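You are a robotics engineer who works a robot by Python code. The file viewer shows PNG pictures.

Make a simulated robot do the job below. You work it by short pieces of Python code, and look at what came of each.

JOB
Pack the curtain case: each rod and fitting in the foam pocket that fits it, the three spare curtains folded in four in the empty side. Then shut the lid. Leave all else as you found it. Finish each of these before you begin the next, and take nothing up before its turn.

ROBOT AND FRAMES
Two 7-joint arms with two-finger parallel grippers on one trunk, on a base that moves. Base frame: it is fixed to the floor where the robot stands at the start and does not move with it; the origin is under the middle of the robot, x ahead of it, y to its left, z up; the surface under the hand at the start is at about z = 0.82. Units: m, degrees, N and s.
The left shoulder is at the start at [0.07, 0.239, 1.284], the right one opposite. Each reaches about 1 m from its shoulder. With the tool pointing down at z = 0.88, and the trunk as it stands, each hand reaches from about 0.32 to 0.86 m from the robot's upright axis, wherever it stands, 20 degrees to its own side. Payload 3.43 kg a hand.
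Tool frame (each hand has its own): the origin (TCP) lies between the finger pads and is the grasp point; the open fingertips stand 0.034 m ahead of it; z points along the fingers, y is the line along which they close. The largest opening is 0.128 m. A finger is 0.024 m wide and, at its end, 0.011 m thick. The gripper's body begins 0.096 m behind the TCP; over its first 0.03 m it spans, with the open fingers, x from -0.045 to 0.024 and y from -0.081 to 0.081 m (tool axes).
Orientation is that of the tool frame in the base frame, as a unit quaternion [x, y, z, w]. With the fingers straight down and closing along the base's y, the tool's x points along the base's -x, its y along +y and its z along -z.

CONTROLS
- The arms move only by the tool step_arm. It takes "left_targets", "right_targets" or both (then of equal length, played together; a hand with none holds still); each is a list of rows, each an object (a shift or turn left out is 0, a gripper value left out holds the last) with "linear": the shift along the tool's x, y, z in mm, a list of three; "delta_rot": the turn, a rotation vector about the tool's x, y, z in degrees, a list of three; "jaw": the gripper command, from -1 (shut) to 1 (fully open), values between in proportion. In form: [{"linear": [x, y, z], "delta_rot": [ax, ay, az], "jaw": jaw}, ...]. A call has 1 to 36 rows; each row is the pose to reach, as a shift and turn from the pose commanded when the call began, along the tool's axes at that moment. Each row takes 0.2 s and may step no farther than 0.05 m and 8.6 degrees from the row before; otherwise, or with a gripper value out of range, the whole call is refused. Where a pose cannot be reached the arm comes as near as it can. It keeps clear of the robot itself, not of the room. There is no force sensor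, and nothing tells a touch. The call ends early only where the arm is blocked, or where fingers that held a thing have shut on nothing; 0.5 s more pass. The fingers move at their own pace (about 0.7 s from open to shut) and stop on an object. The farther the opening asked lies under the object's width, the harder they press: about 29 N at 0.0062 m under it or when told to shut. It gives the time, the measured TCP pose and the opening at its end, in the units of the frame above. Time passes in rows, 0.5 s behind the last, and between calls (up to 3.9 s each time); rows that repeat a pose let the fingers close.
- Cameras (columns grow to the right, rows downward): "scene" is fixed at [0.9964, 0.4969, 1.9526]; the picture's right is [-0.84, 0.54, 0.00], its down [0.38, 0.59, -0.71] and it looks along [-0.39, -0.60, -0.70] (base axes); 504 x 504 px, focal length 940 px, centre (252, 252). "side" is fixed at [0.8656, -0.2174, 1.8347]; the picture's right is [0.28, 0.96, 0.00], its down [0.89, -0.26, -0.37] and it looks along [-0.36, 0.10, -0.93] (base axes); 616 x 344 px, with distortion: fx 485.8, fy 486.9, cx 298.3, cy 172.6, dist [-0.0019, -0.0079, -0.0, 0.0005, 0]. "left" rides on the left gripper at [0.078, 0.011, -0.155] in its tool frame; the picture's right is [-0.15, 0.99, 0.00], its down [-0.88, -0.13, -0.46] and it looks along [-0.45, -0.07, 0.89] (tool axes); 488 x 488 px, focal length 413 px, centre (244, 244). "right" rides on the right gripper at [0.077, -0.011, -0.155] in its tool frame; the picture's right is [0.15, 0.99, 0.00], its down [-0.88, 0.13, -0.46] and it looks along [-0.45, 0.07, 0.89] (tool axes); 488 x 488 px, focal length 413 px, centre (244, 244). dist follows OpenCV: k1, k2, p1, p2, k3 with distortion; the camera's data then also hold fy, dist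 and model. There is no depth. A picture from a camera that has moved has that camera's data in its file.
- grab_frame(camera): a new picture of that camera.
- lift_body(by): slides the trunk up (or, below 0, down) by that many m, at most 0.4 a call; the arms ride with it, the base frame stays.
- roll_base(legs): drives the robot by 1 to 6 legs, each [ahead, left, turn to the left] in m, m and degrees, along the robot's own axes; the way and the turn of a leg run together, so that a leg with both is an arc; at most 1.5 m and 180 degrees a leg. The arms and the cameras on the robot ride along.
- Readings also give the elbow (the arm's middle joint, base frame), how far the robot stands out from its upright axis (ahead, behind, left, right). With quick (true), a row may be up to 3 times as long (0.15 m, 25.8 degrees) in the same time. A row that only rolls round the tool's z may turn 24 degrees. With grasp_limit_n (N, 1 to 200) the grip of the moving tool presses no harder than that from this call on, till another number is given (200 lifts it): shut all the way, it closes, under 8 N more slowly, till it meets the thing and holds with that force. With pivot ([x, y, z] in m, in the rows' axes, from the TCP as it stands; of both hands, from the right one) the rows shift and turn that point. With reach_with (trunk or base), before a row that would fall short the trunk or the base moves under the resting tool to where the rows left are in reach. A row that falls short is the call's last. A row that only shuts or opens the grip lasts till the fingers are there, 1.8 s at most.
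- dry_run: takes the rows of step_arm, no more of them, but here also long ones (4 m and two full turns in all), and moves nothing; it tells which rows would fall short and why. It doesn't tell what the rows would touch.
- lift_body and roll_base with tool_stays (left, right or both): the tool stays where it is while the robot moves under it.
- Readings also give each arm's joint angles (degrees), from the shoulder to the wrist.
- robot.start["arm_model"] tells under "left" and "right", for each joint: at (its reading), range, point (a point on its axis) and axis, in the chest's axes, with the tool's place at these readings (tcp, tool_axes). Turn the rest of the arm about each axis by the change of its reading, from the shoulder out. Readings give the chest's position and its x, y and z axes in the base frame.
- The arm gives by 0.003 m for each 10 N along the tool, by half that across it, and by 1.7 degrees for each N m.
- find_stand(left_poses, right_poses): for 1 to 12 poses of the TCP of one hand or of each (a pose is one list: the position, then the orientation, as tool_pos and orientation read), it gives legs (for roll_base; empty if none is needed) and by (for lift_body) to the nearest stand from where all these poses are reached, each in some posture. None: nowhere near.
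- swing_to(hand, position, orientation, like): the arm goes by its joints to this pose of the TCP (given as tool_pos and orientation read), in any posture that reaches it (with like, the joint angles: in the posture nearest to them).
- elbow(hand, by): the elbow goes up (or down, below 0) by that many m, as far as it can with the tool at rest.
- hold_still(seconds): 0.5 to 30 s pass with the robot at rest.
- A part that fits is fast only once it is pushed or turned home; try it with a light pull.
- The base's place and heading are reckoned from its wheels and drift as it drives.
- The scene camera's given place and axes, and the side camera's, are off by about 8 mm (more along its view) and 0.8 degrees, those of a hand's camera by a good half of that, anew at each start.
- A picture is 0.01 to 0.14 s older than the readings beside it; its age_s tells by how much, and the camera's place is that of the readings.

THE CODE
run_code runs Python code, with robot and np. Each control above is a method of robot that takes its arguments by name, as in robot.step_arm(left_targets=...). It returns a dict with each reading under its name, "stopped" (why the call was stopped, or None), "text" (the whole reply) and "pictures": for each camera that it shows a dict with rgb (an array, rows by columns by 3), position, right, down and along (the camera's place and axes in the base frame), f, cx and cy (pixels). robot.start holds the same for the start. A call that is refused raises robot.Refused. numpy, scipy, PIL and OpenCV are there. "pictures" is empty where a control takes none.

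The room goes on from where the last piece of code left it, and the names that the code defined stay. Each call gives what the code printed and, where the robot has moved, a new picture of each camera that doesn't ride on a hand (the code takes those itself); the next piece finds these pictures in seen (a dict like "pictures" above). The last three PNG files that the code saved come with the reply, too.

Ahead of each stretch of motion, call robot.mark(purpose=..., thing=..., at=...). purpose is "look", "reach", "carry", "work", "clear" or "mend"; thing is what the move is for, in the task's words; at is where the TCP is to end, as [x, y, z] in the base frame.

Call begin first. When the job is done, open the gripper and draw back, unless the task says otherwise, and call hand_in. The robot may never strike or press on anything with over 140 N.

Request:
begin()

```text
The code runs in /workdir/runs/start0.
time: 0.0
left_tool_pos: [0.5122, 0.1039, 1.2675]
left_orientation: [0.0, 1.0, 0.0, -0.001]
left_opening: 0.1279
left_joint angles: [115.2, 30.2, -87.6, 107.9, -64.6, 97.2, -100.1]
left_elbow: [0.419, 0.427, 1.449]
right_tool_pos: [0.4353, -0.2901, 1.2498]
right_orientation: [0.001, 1.0, 0.002, 0.0]
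right_opening: 0.1279
right_joint angles: [126.0, 58.1, -98.1, 125.4, -61.7, 97.2, -112.1]
right_elbow: [0.278, -0.586, 1.429]
trunk travel left (down, up): [-0.764, 0.176]
robot x, y, heading: [0.0005, -0.0021, -0.1]
stands out: [0.56, 0.3, 0.49, 0.66]
chest position: [0.0047, -0.001, 1.2831]
chest axes: [[1.0, 0.0, -0.0036], [0.0, 1.0, 0.0008], [0.0036, -0.0008, 1.0]]
at 0 s; pictures: scene, side
```

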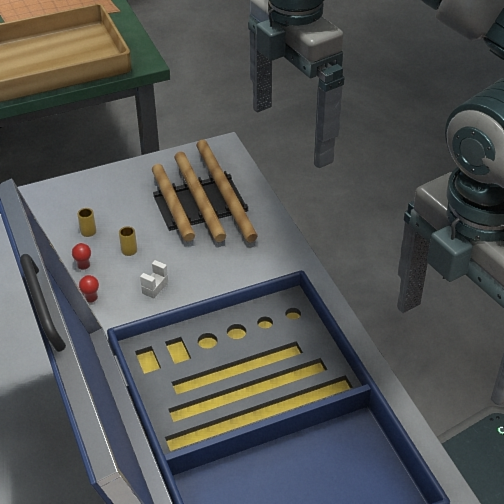

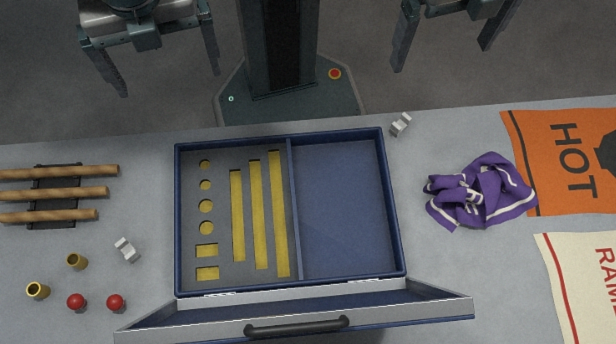

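```python
from PIL import Image
import cv2, json
print(robot.start.keys())
print(robot.start['arm_model'])
P={}
for c in ['scene','side','left','right']:
    r=robot.grab_frame(camera=c)
    P[c]=r['pictures'][c]
    print(c,{k:v for k,v in P[c].items() if k!='rgb'})
def save(p,name,s=2,box=None):
    im=Image.fromarray(p['rgb'] if isinstance(p,dict) else p)
    if box: im=im.crop(box)
    im=im.resize((int(im.width*s),int(im.height*s)),Image.BICUBIC); im.save(name)
save(P['side'],'side.png',3)
save(P['left'],'left.png',2)
save(P['right'],'right.png',2)
P0=dict(P)
```

```text
dict_keys(['stopped', 'text', 'time', 'left_tool_pos', 'left_orientation', 'left_opening', 'left_joint angles', 'left_elbow', 'right_tool_pos', 'right_orientation', 'right_opening', 'right_joint angles', 'right_elbow', 'trunk travel left (down, up)', 'robot x, y, heading', 'stands out', 'chest position', 'chest axes', 'pictures', 'arm_model'])
{'left': {'at': [115.15, 30.21, -87.57, 107.94, -64.64, 97.21, -100.13], 'range': [[-66.0, 170.0], [-23.0, 147.0], [-147.0, 147.0], [2.0, 144.0], [-164.0, 164.0], [-115.0, 115.0], [-172.0, 172.0]], 'point': [[0.0653, 0.1643, 0.0005], [0.0653, 0.2404, 0.0004], [0.1657, 0.3051, 0.0479], [0.4141, 0.428, 0.1671], [0.4615, 0.3298, 0.1949], [0.5015, 0.1063, 0.2242], [0.5018, 0.1062, 0.1692]], 'axis': [[0.0, -1.0, 0.0008], [-0.4283, 0.0007, 0.9036], [-0.7809, -0.5035, -0.3698], [0.4472, -0.0373, -0.8937], [-0.1744, 0.9763, -0.128], [0.9843, 0.1766, 0.0059], [-0.0063, 0.0015, 1.0]], 'slides': [False, False, False, False, False, False, False], 'tcp': [0.5029, 0.1059, -0.0118], 'tool_axes': [[-1.0, -0.0008, -0.0062], [-0.0008, 1.0, -0.0015], [0.0063, -0.0015, -1.0]]}, 'right': {'at': [126.0, 58.09, -98.14, 125.4, -61.66, 97.23, -112.11], 'range': [[-66.0, 170.0], [-23.0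, 147.0], [-147.0, 147.0], [2.0, 144.0], [-164.0, 164.0], [-115.0, 115.0], [-172.0, 172.0]], 'point': [[0.0653, -0.1623, 0.0007], [0.0653, -0.2384, 0.0008], [0.1201, -0.3475, 0.041], [0.2729, -0.5849, 0.1473], [0.3389, -0.4987, 0.1768], [0.4245, -0.2885, 0.2065], [0.4249, -0.2884, 0.1515]], 'axis': [[0.0, -1.0, 0.0008], [0.5907, -0.0006, -0.8069], [0.4265, -0.8486, 0.3129], [-0.4877, 0.0756, 0.8697], [0.3738, 0.9184, 0.1299], [-0.9259, 0.3778, -0.0062], [0.0073, 0.0014, -1.0]], 'slides': [False, False, False, False, False, False, False], 'tcp': [0.4262, -0.2881, -0.0295], 'tool_axes': [[-1.0, 0.0015, -0.0073], [0.0015, 1.0, 0.0014], [0.0073, 0.0014, -1.0]]}}
scene {'position': array([0.9964, 0.4969, 1.9526]), 'right': array([-0.8388,  0.5444,  0.    ]), 'down': array([ 0.381 ,  0.5871, -0.7142]), 'along': array([-0.3888, -0.5991, -0.6999]), 'f': 940.5, 'cx': 252.0, 'cy': 252.0, 'age_s': 0.02}
side {'position': array([ 0.8656, -0.2174,  1.8347]), 'right': array([0.2774, 0.9607, 0.    ]), 'down': array([ 0.8919, -0.2576, -0.3716]), 'along': array([-0.357 ,  0.1031, -0.9284]), 'f': 485.8, 'cx': 298.3, 'cy': 172.6, 'fy': 486.9, 'dist': array([-0.0019, -0.0079, -0.    ,  0.0005,  0.    ]), 'model': 'radial', 'age_s': 0.037}
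left {'position': array([0.4348, 0.1154, 1.4233]), 'right': array([ 1.450e-01,  9.894e-01, -9.000e-04]), 'down': array([ 0.8818, -0.1288,  0.4538]), 'along': array([ 0.4489, -0.0666, -0.8911]), 'f': 413.2, 'cx': 244.0, 'cy': 244.0, 'age_s': 0.031}
right {'position': array([ 0.3586, -0.3022,  1.4047]), 'right': array([-0.1452,  0.9894,  0.0021]), 'down': array([0.8812, 0.1284, 0.4549]), 'along': array([ 0.4497,  0.0679, -0.8905]), 'f': 413.2, 'cx': 244.0, 'cy': 244.0, 'age_s': 0.045}
at 0 s; pictures: side.png, left.png, right.png
```

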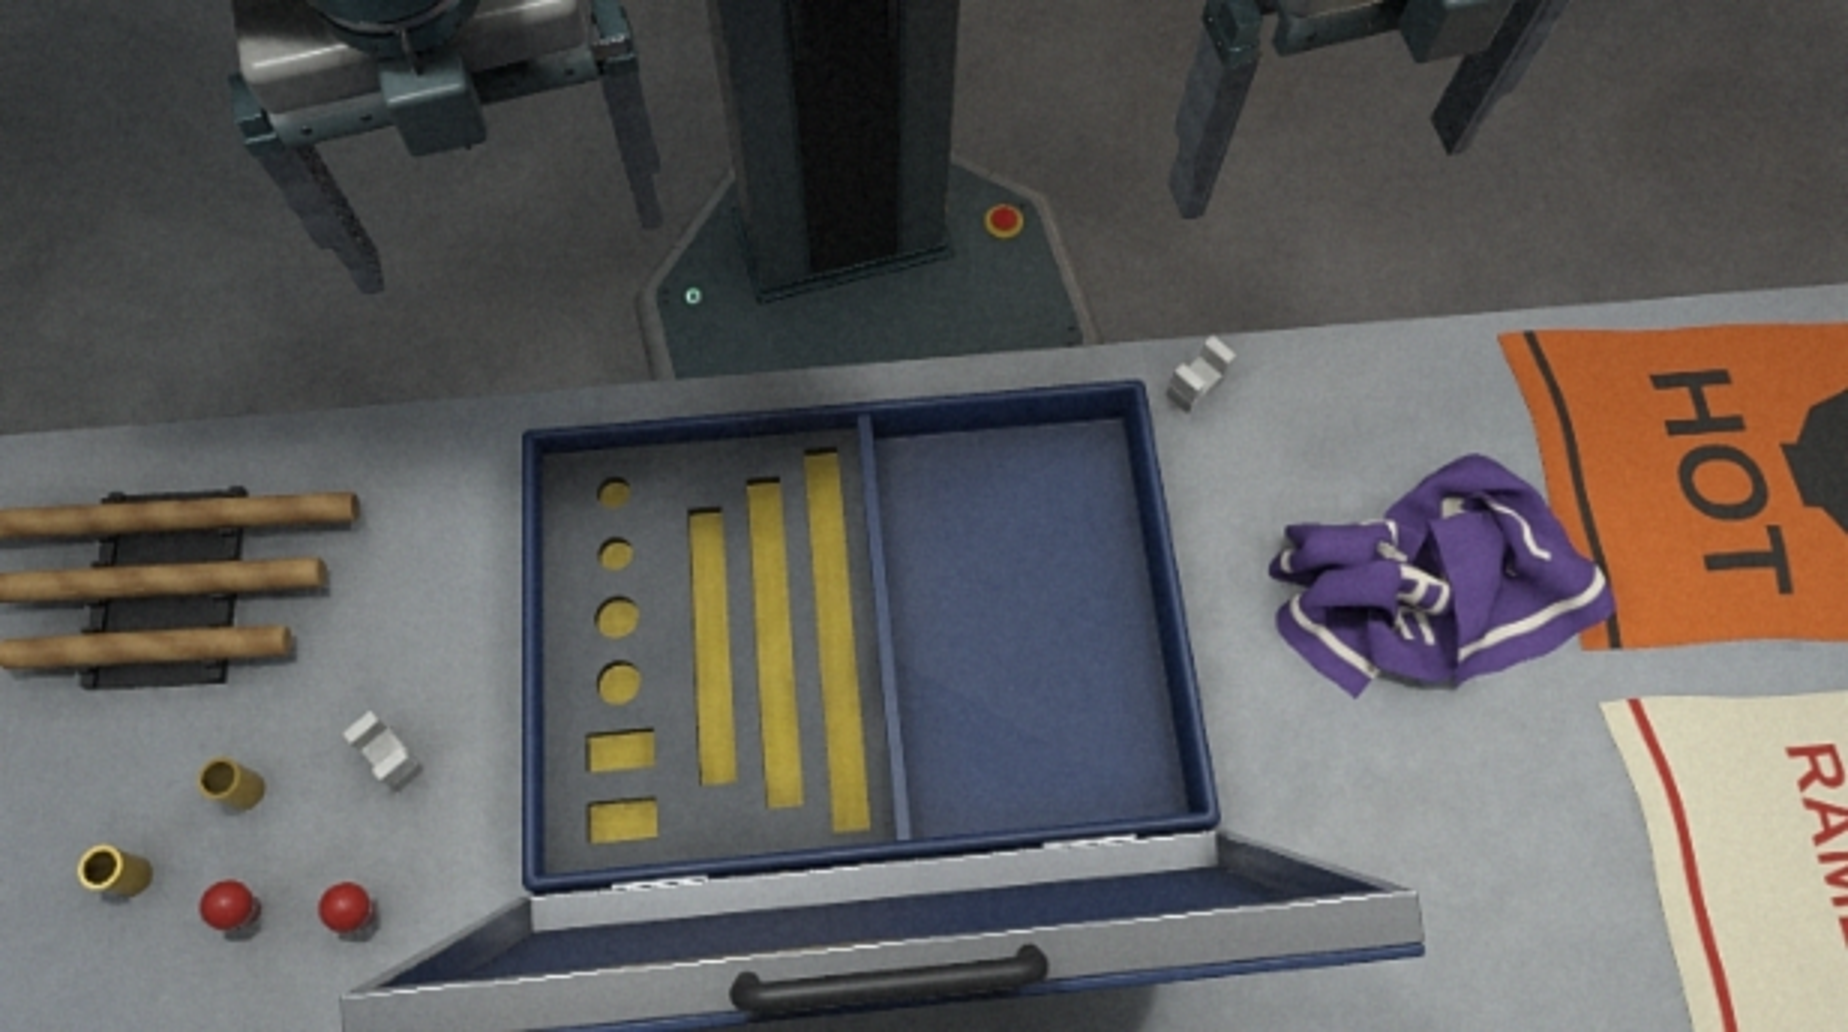

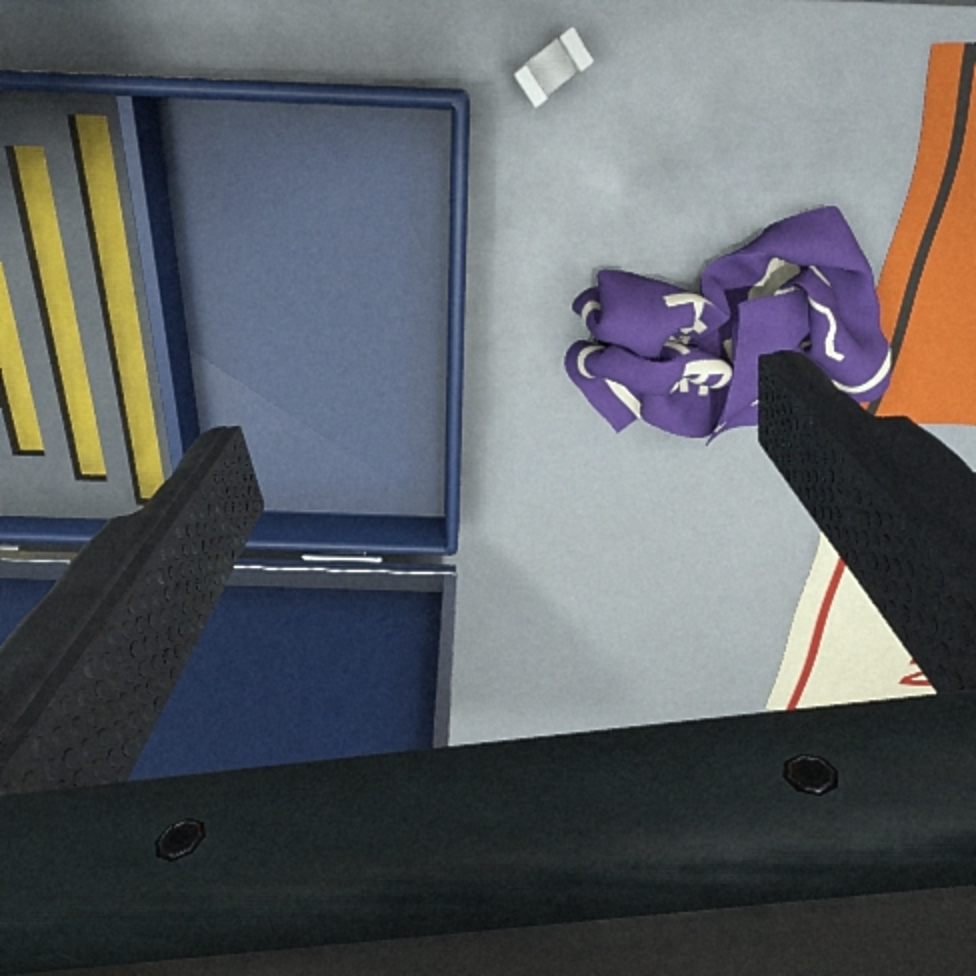

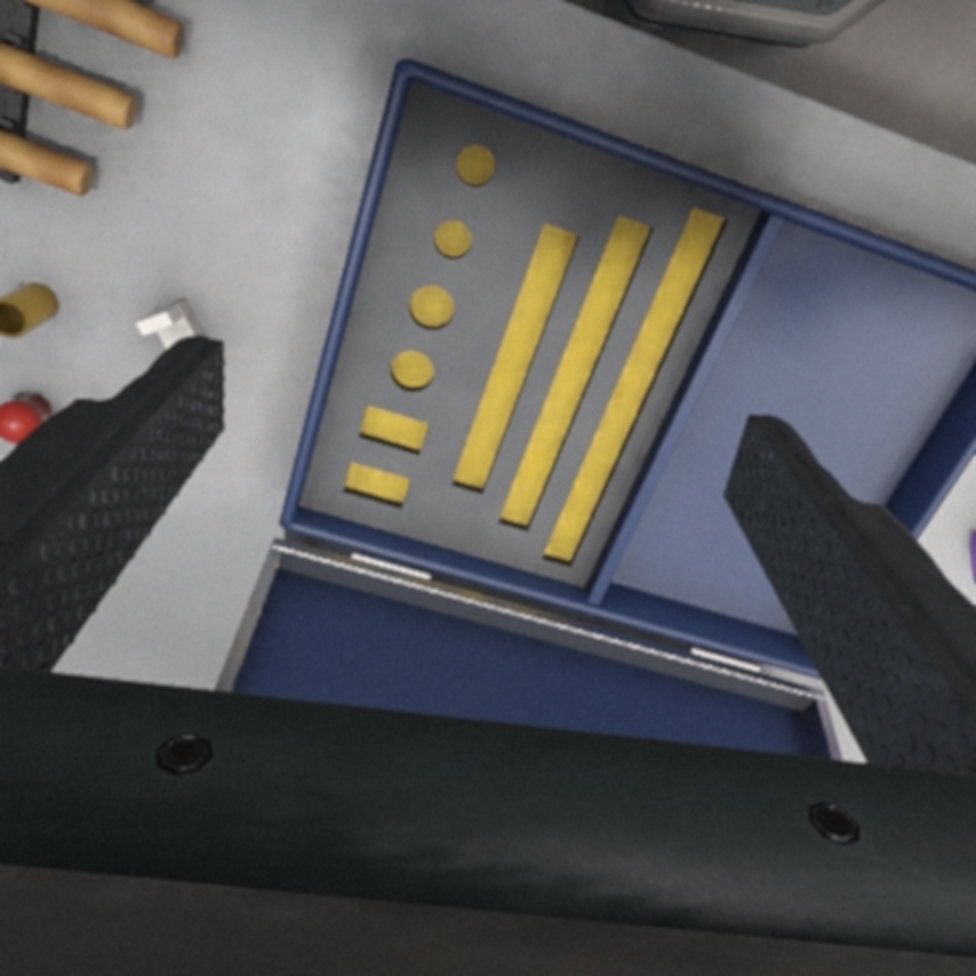

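```python
from scipy.spatial.transform import Rotation as R, Slerp
from scipy.optimize import least_squares
np.set_printoptions(precision=4,suppress=True,linewidth=150)
def ray(p,u,v):
    fx=p['f']; fy=p.get('fy',fx)
    x=(u-p['cx'])/fx; y=(v-p['cy'])/fy
    if 'dist' in p:
        K=np.array([[fx,0,p['cx']],[0,fy,p['cy']],[0,0,1.]])
        x,y=cv2.undistortPoints(np.array([[[u,v]]],float),K,np.array(p['dist'],float))[0,0]
    d=np.array(p['along'])+x*np.array(p['right'])+y*np.array(p['down'])
    return np.array(p['position']),d/np.linalg.norm(d)
def onz(p,u,v,z):
    o,d=ray(p,u,v); return o+d*(z-o[2])/d[2]
def proj(p,X):
    X=np.atleast_2d(np.array(X,float))-p['position']
    z=X@p['along']; x=X@p['right']/z; y=X@p['down']/z
    if 'dist' in p:
        k1,k2,p1,p2,k3=p['dist']; r2=x*x+y*y; s=1+k1*r2+k2*r2*r2+k3*r2**3
        x,y=x*s+2*p1*x*y+p2*(r2+2*x*x), y*s+p1*(r2+2*y*y)+2*p2*x*y
    return np.stack([x*p['f']+p['cx'],y*p.get('fy',p['f'])+p['cy']],1)
def tri(*obs):
    A=np.zeros((3,3));b=np.zeros(3)
    rs=[ray(p,u,v) for p,u,v in obs]
    for o,d in rs:
        M=np.eye(3)-np.outer(d,d);A+=M;b+=M@o
    X=np.linalg.solve(A,b)
    return X,[round(float(np.linalg.norm(np.cross(X-o,d))),4) for o,d in rs]
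save(P['scene'],'scene.png',3)
save(P['scene'],'scene2.png',6,(50,130,290,320))
save(P['side'],'side2.png',6,(0,130,310,344))
```

```text
at 0 s; pictures: scene.png, scene2.png, side2.png
```

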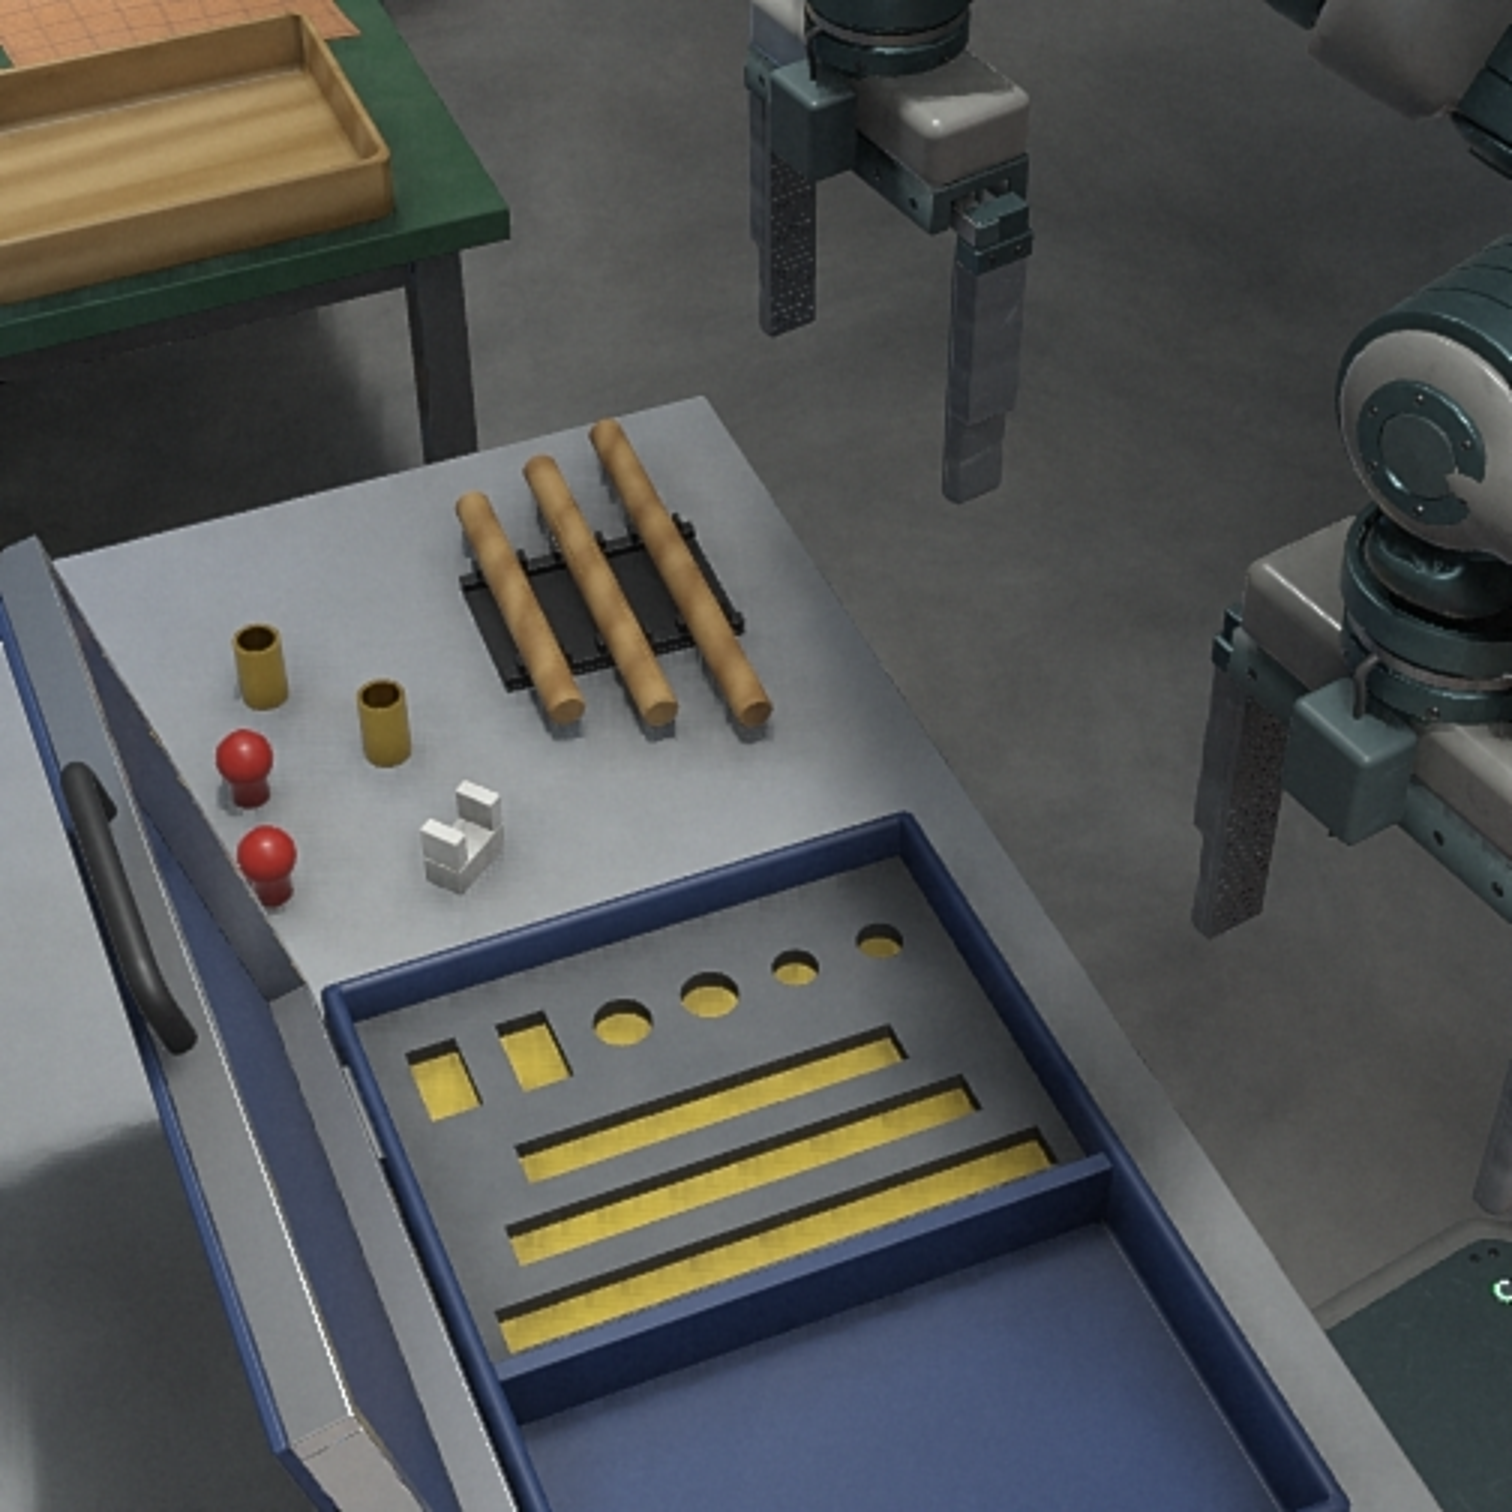

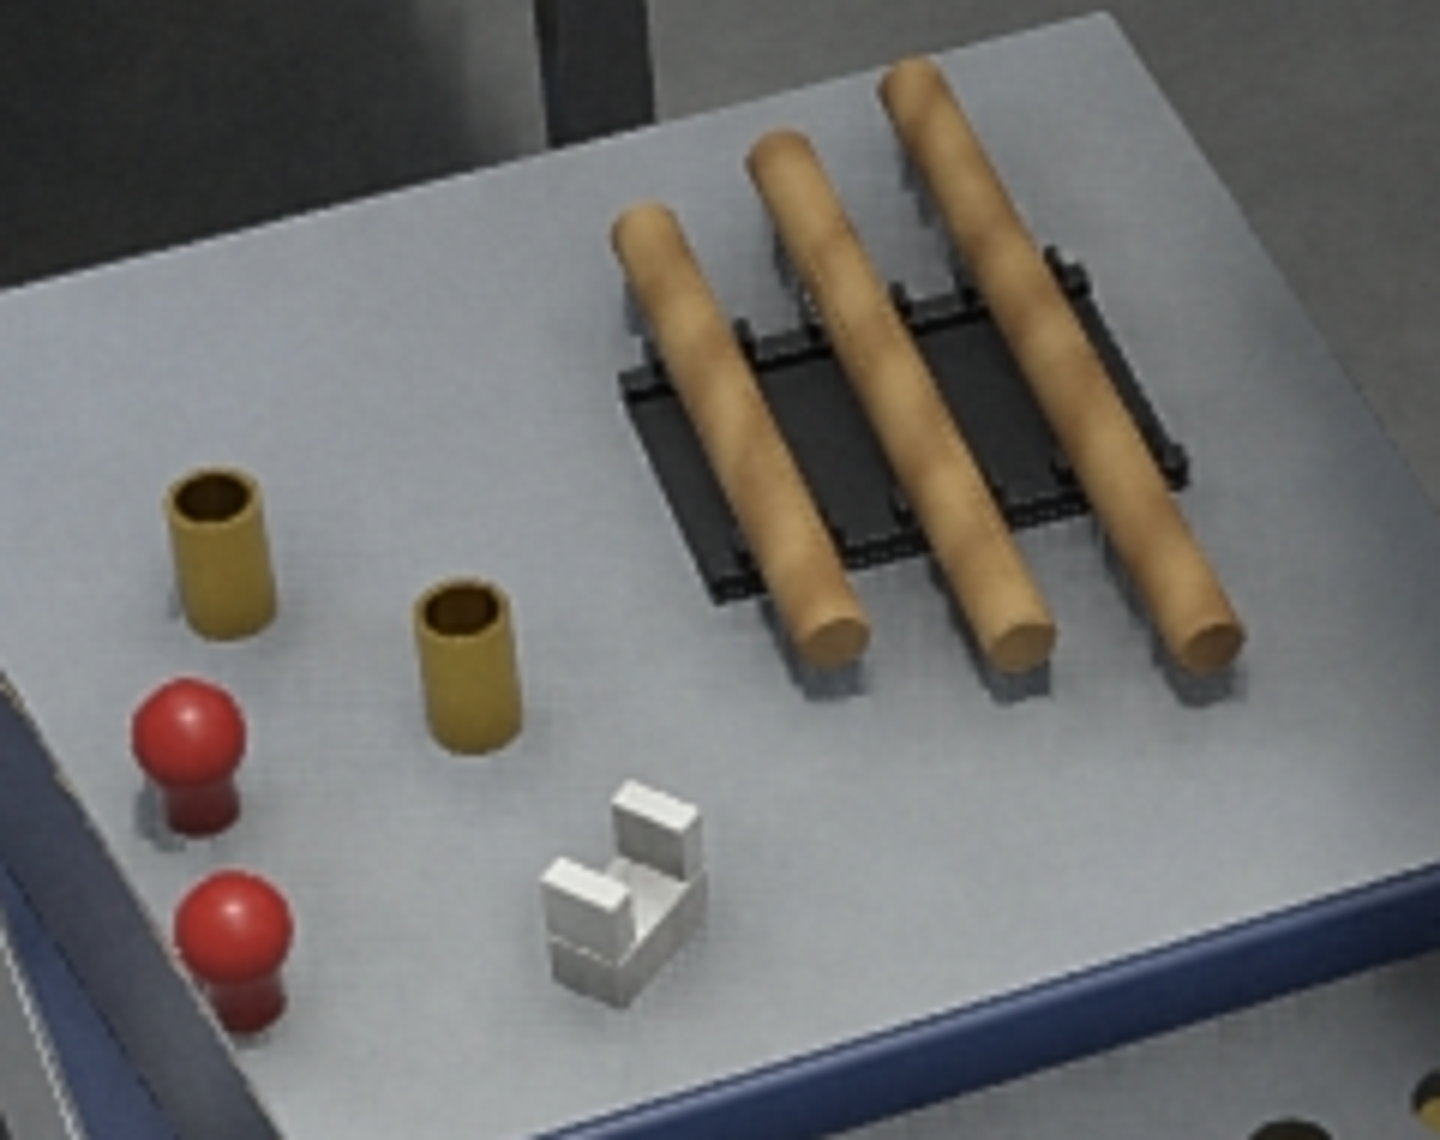

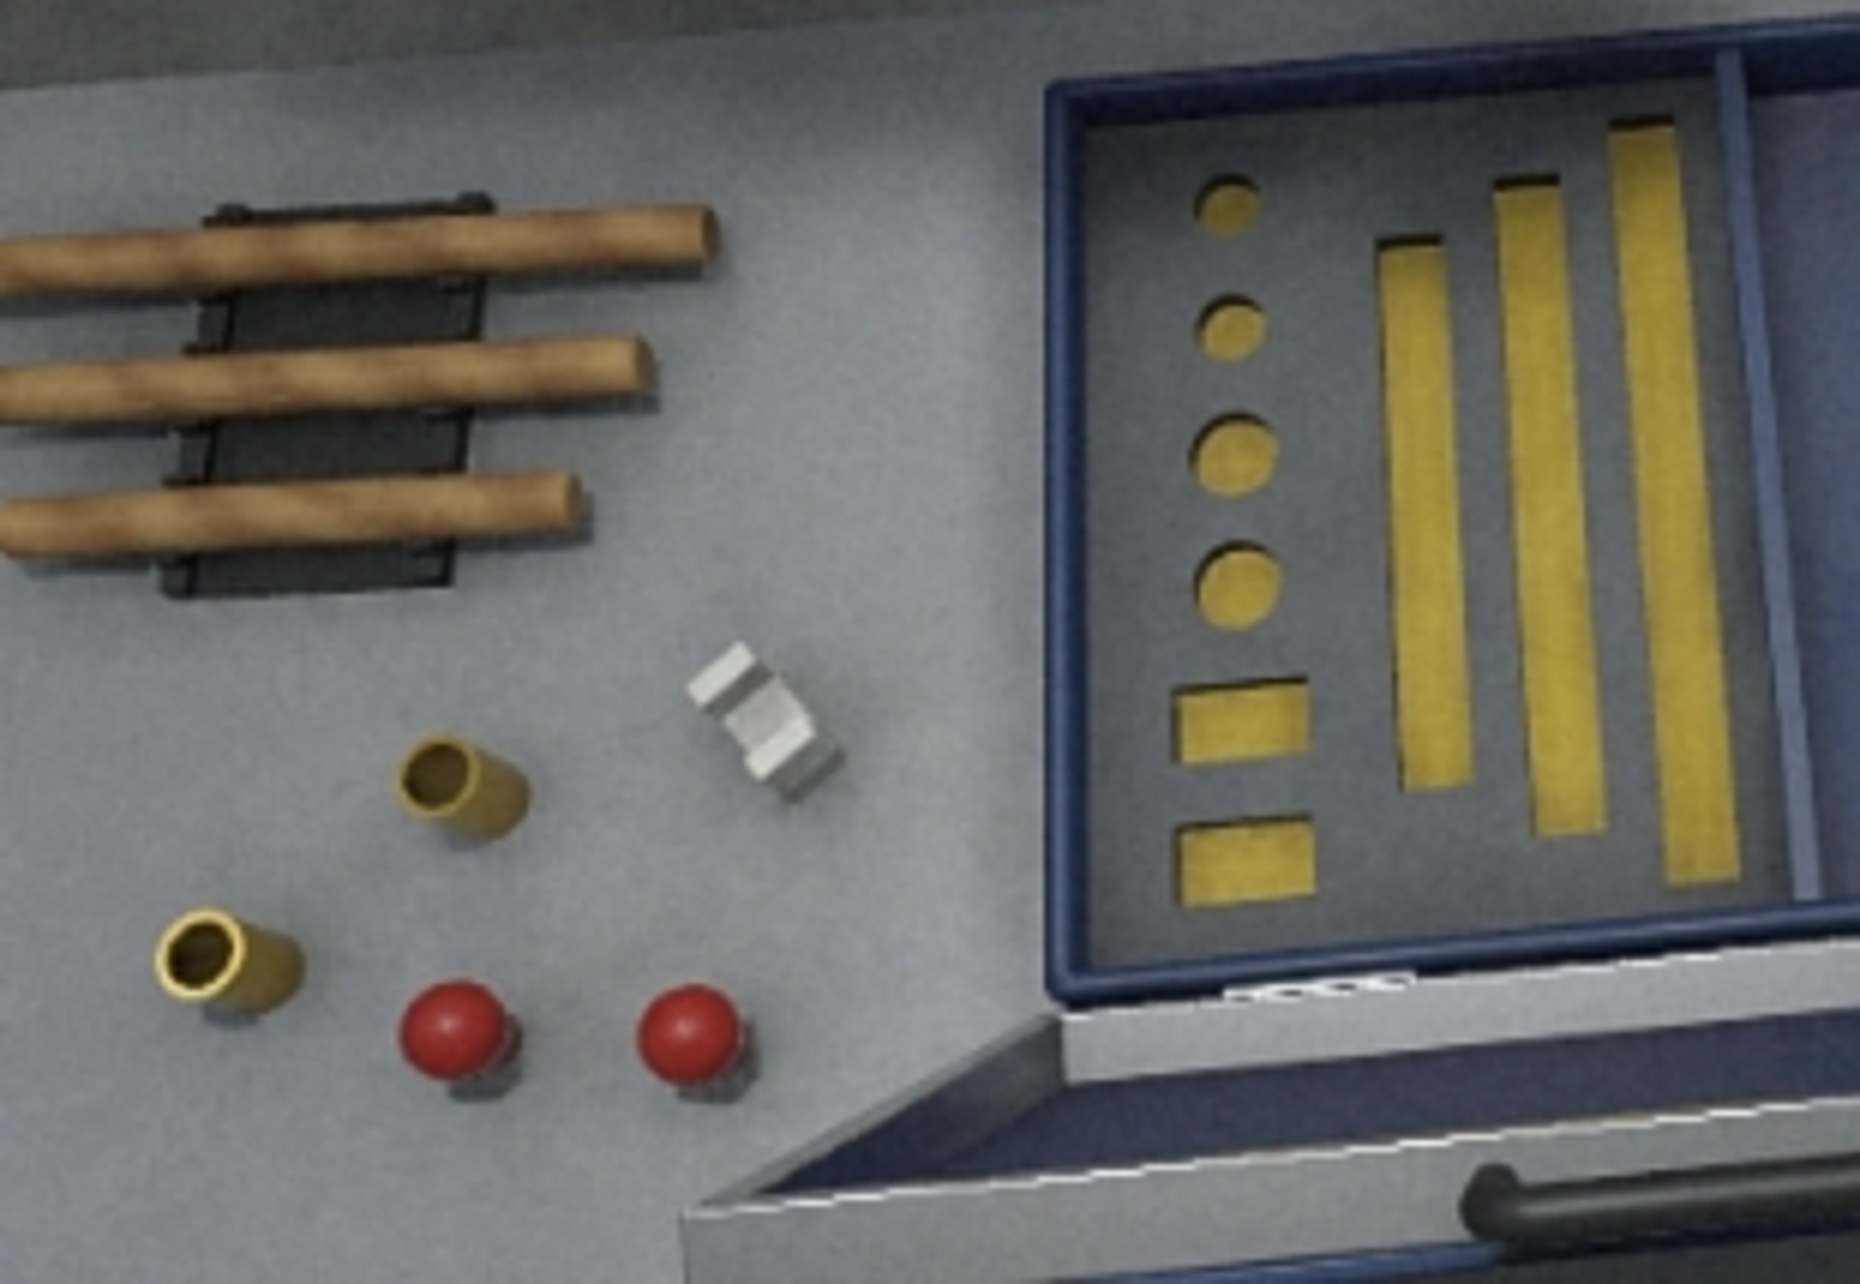

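```python
# average several frames to cut the grain
def grab(c,n=1):
    ps=[robot.grab_frame(camera=c)['pictures'][c] for i in range(n)]
    p=dict(ps[-1]); p['rgb']=np.mean([q['rgb'].astype(float) for q in ps],0).round().astype(np.uint8)
    return p
for c in P0: P0[c]=grab(c,5)
save(P0['right'],'a.png',5,(120,20,420,320))
save(P0['scene'],'b.png',5,(90,250,390,504))
save(P0['left'],'c.png',5,(0,0,320,300))
```

```text
at 0 s; pictures: a.png, b.png, c.png
```

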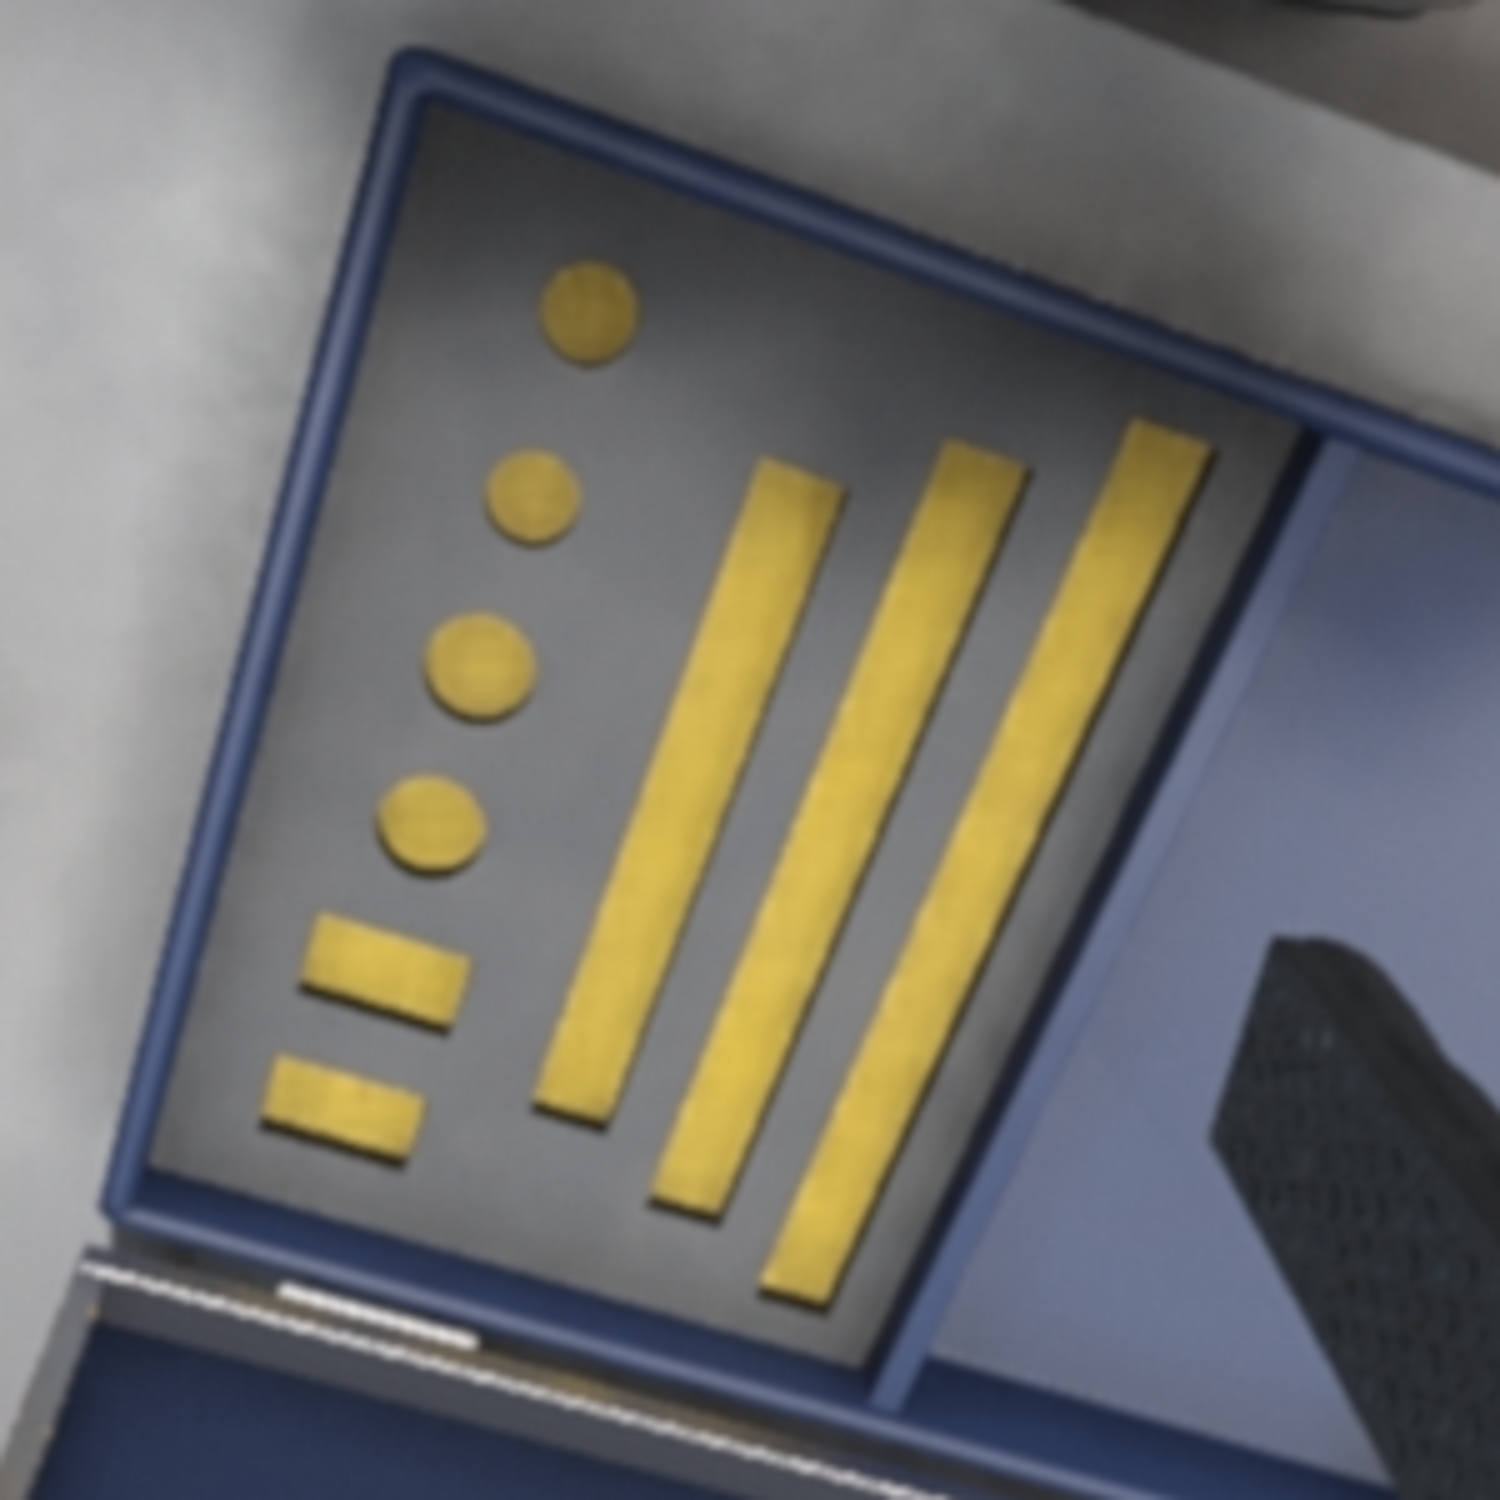

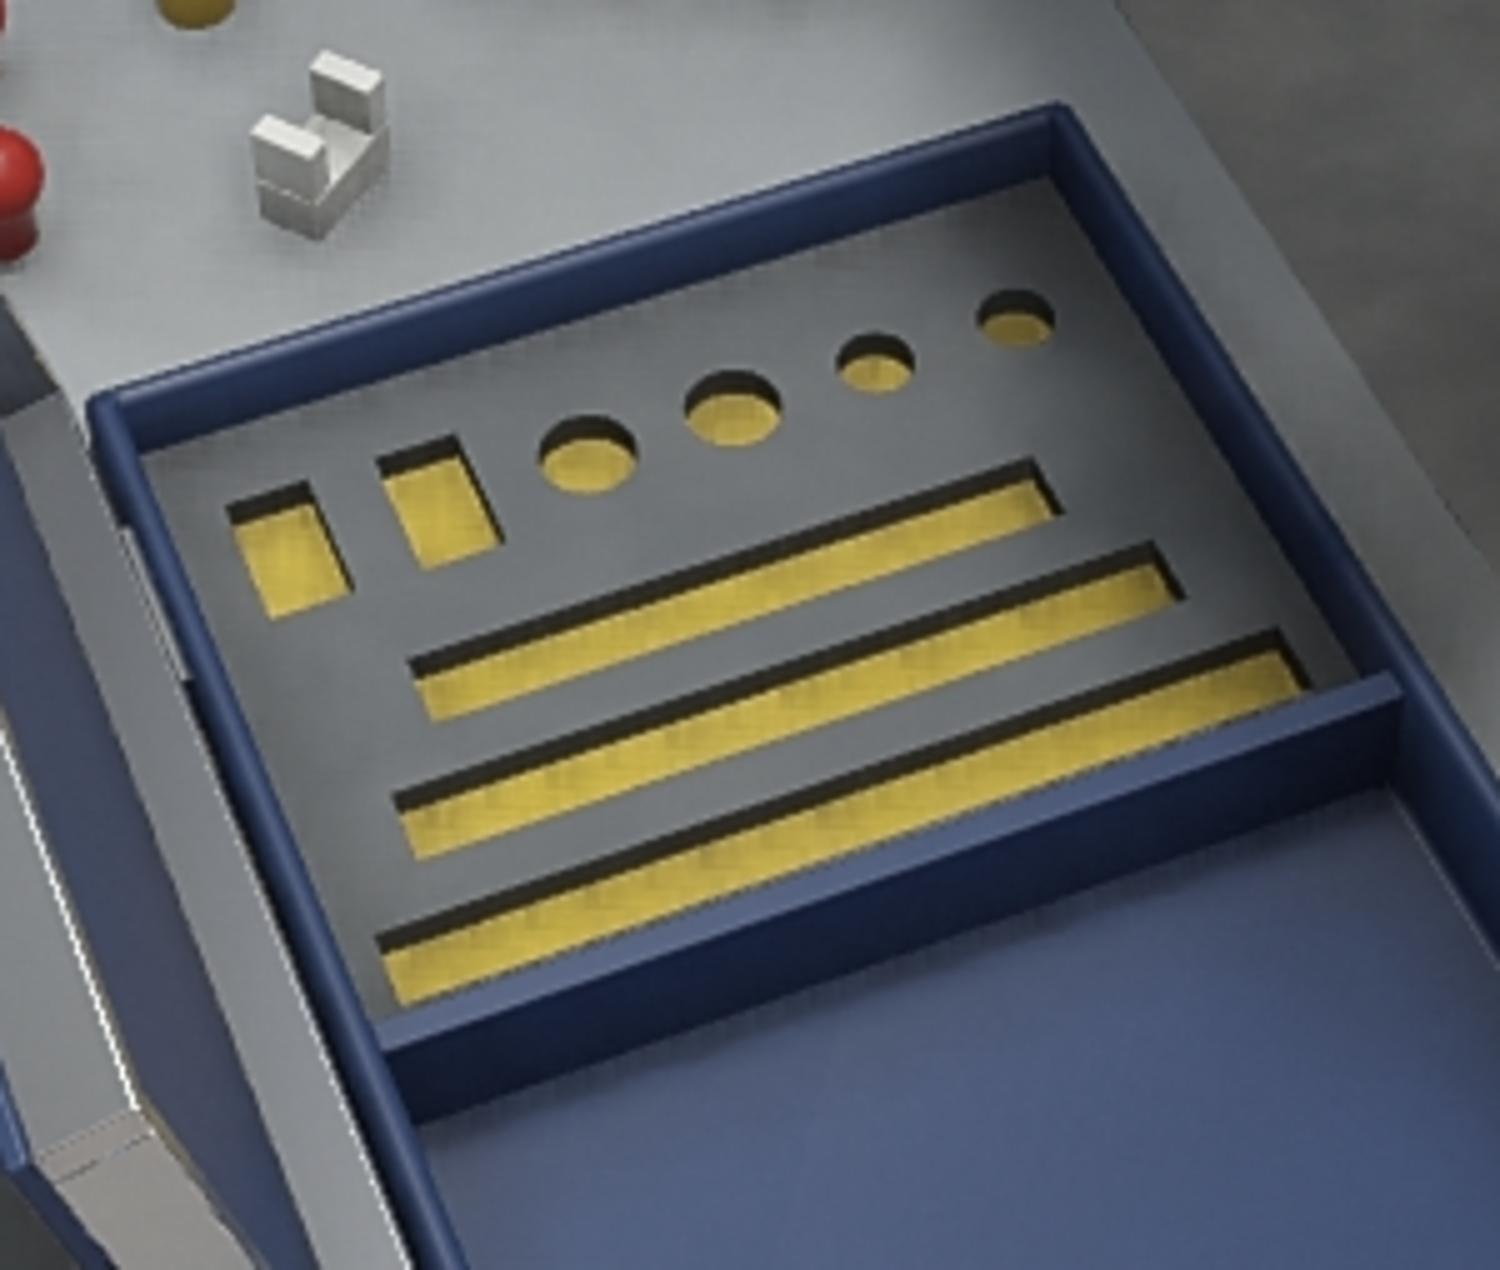

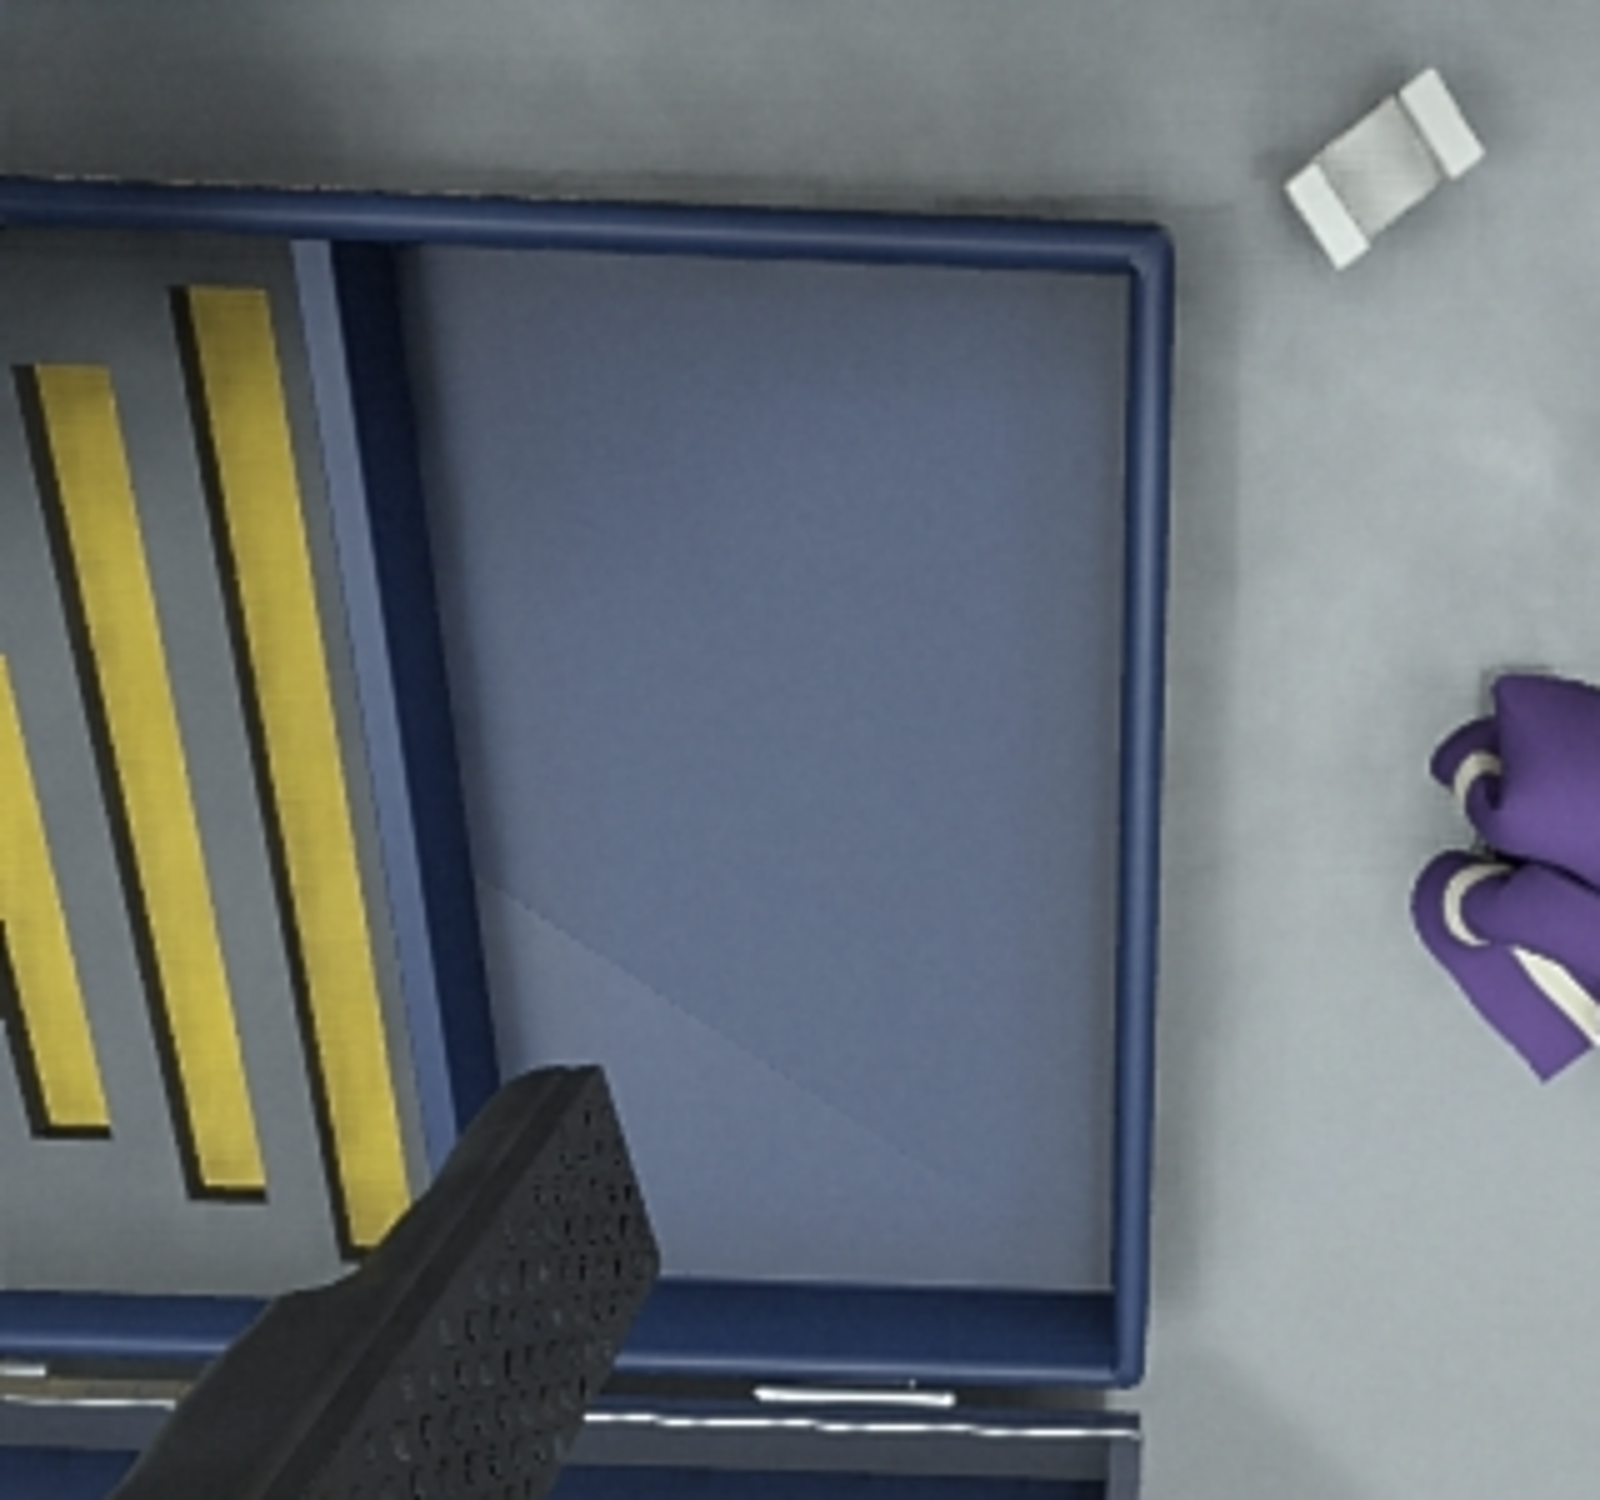

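```python
def mosaic(items,name,cols=2):
    ims=[]
    for p,box,s in items:
        im=Image.fromarray(p['rgb']).crop(box); ims.append(im.resize((int(im.width*s),int(im.height*s)),Image.BICUBIC))
    w=max(i.width for i in ims);h=max(i.height for i in ims)
    M=Image.new('RGB',(w*cols,h*((len(ims)+cols-1)//cols)))
    for k,i in enumerate(ims): M.paste(i,(w*(k%cols),h*(k//cols)))
    M.save(name)
def gam(p,g=0.55):
    q=dict(p); q['rgb']=(255*(p['rgb']/255.)**g).astype(np.uint8); return q
mosaic([(gam(P0['right']),(60,150,140,230),8),(gam(P0['right']),(340,190,420,270),8),(gam(P0['left']),(80,190,160,270),8),(gam(P0['left']),(350,160,430,240),8)],'a.png')
mosaic([(gam(P0['scene']),(235,70,295,130),10),(gam(P0['scene']),(295,120,355,180),10),(gam(P0['scene']),(380,270,440,330),10),(gam(P0['scene']),(444,360,504,420),10)],'b.png')
mosaic([(gam(P0['side']),(90,50,150,110),10),(gam(P0['side']),(180,30,240,90),10),(gam(P0['side']),(370,25,430,85),10),(gam(P0['side']),(460,5,520,65),10)],'c.png')
```

```text
at 0 s; pictures: a.png, b.png, c.png
```

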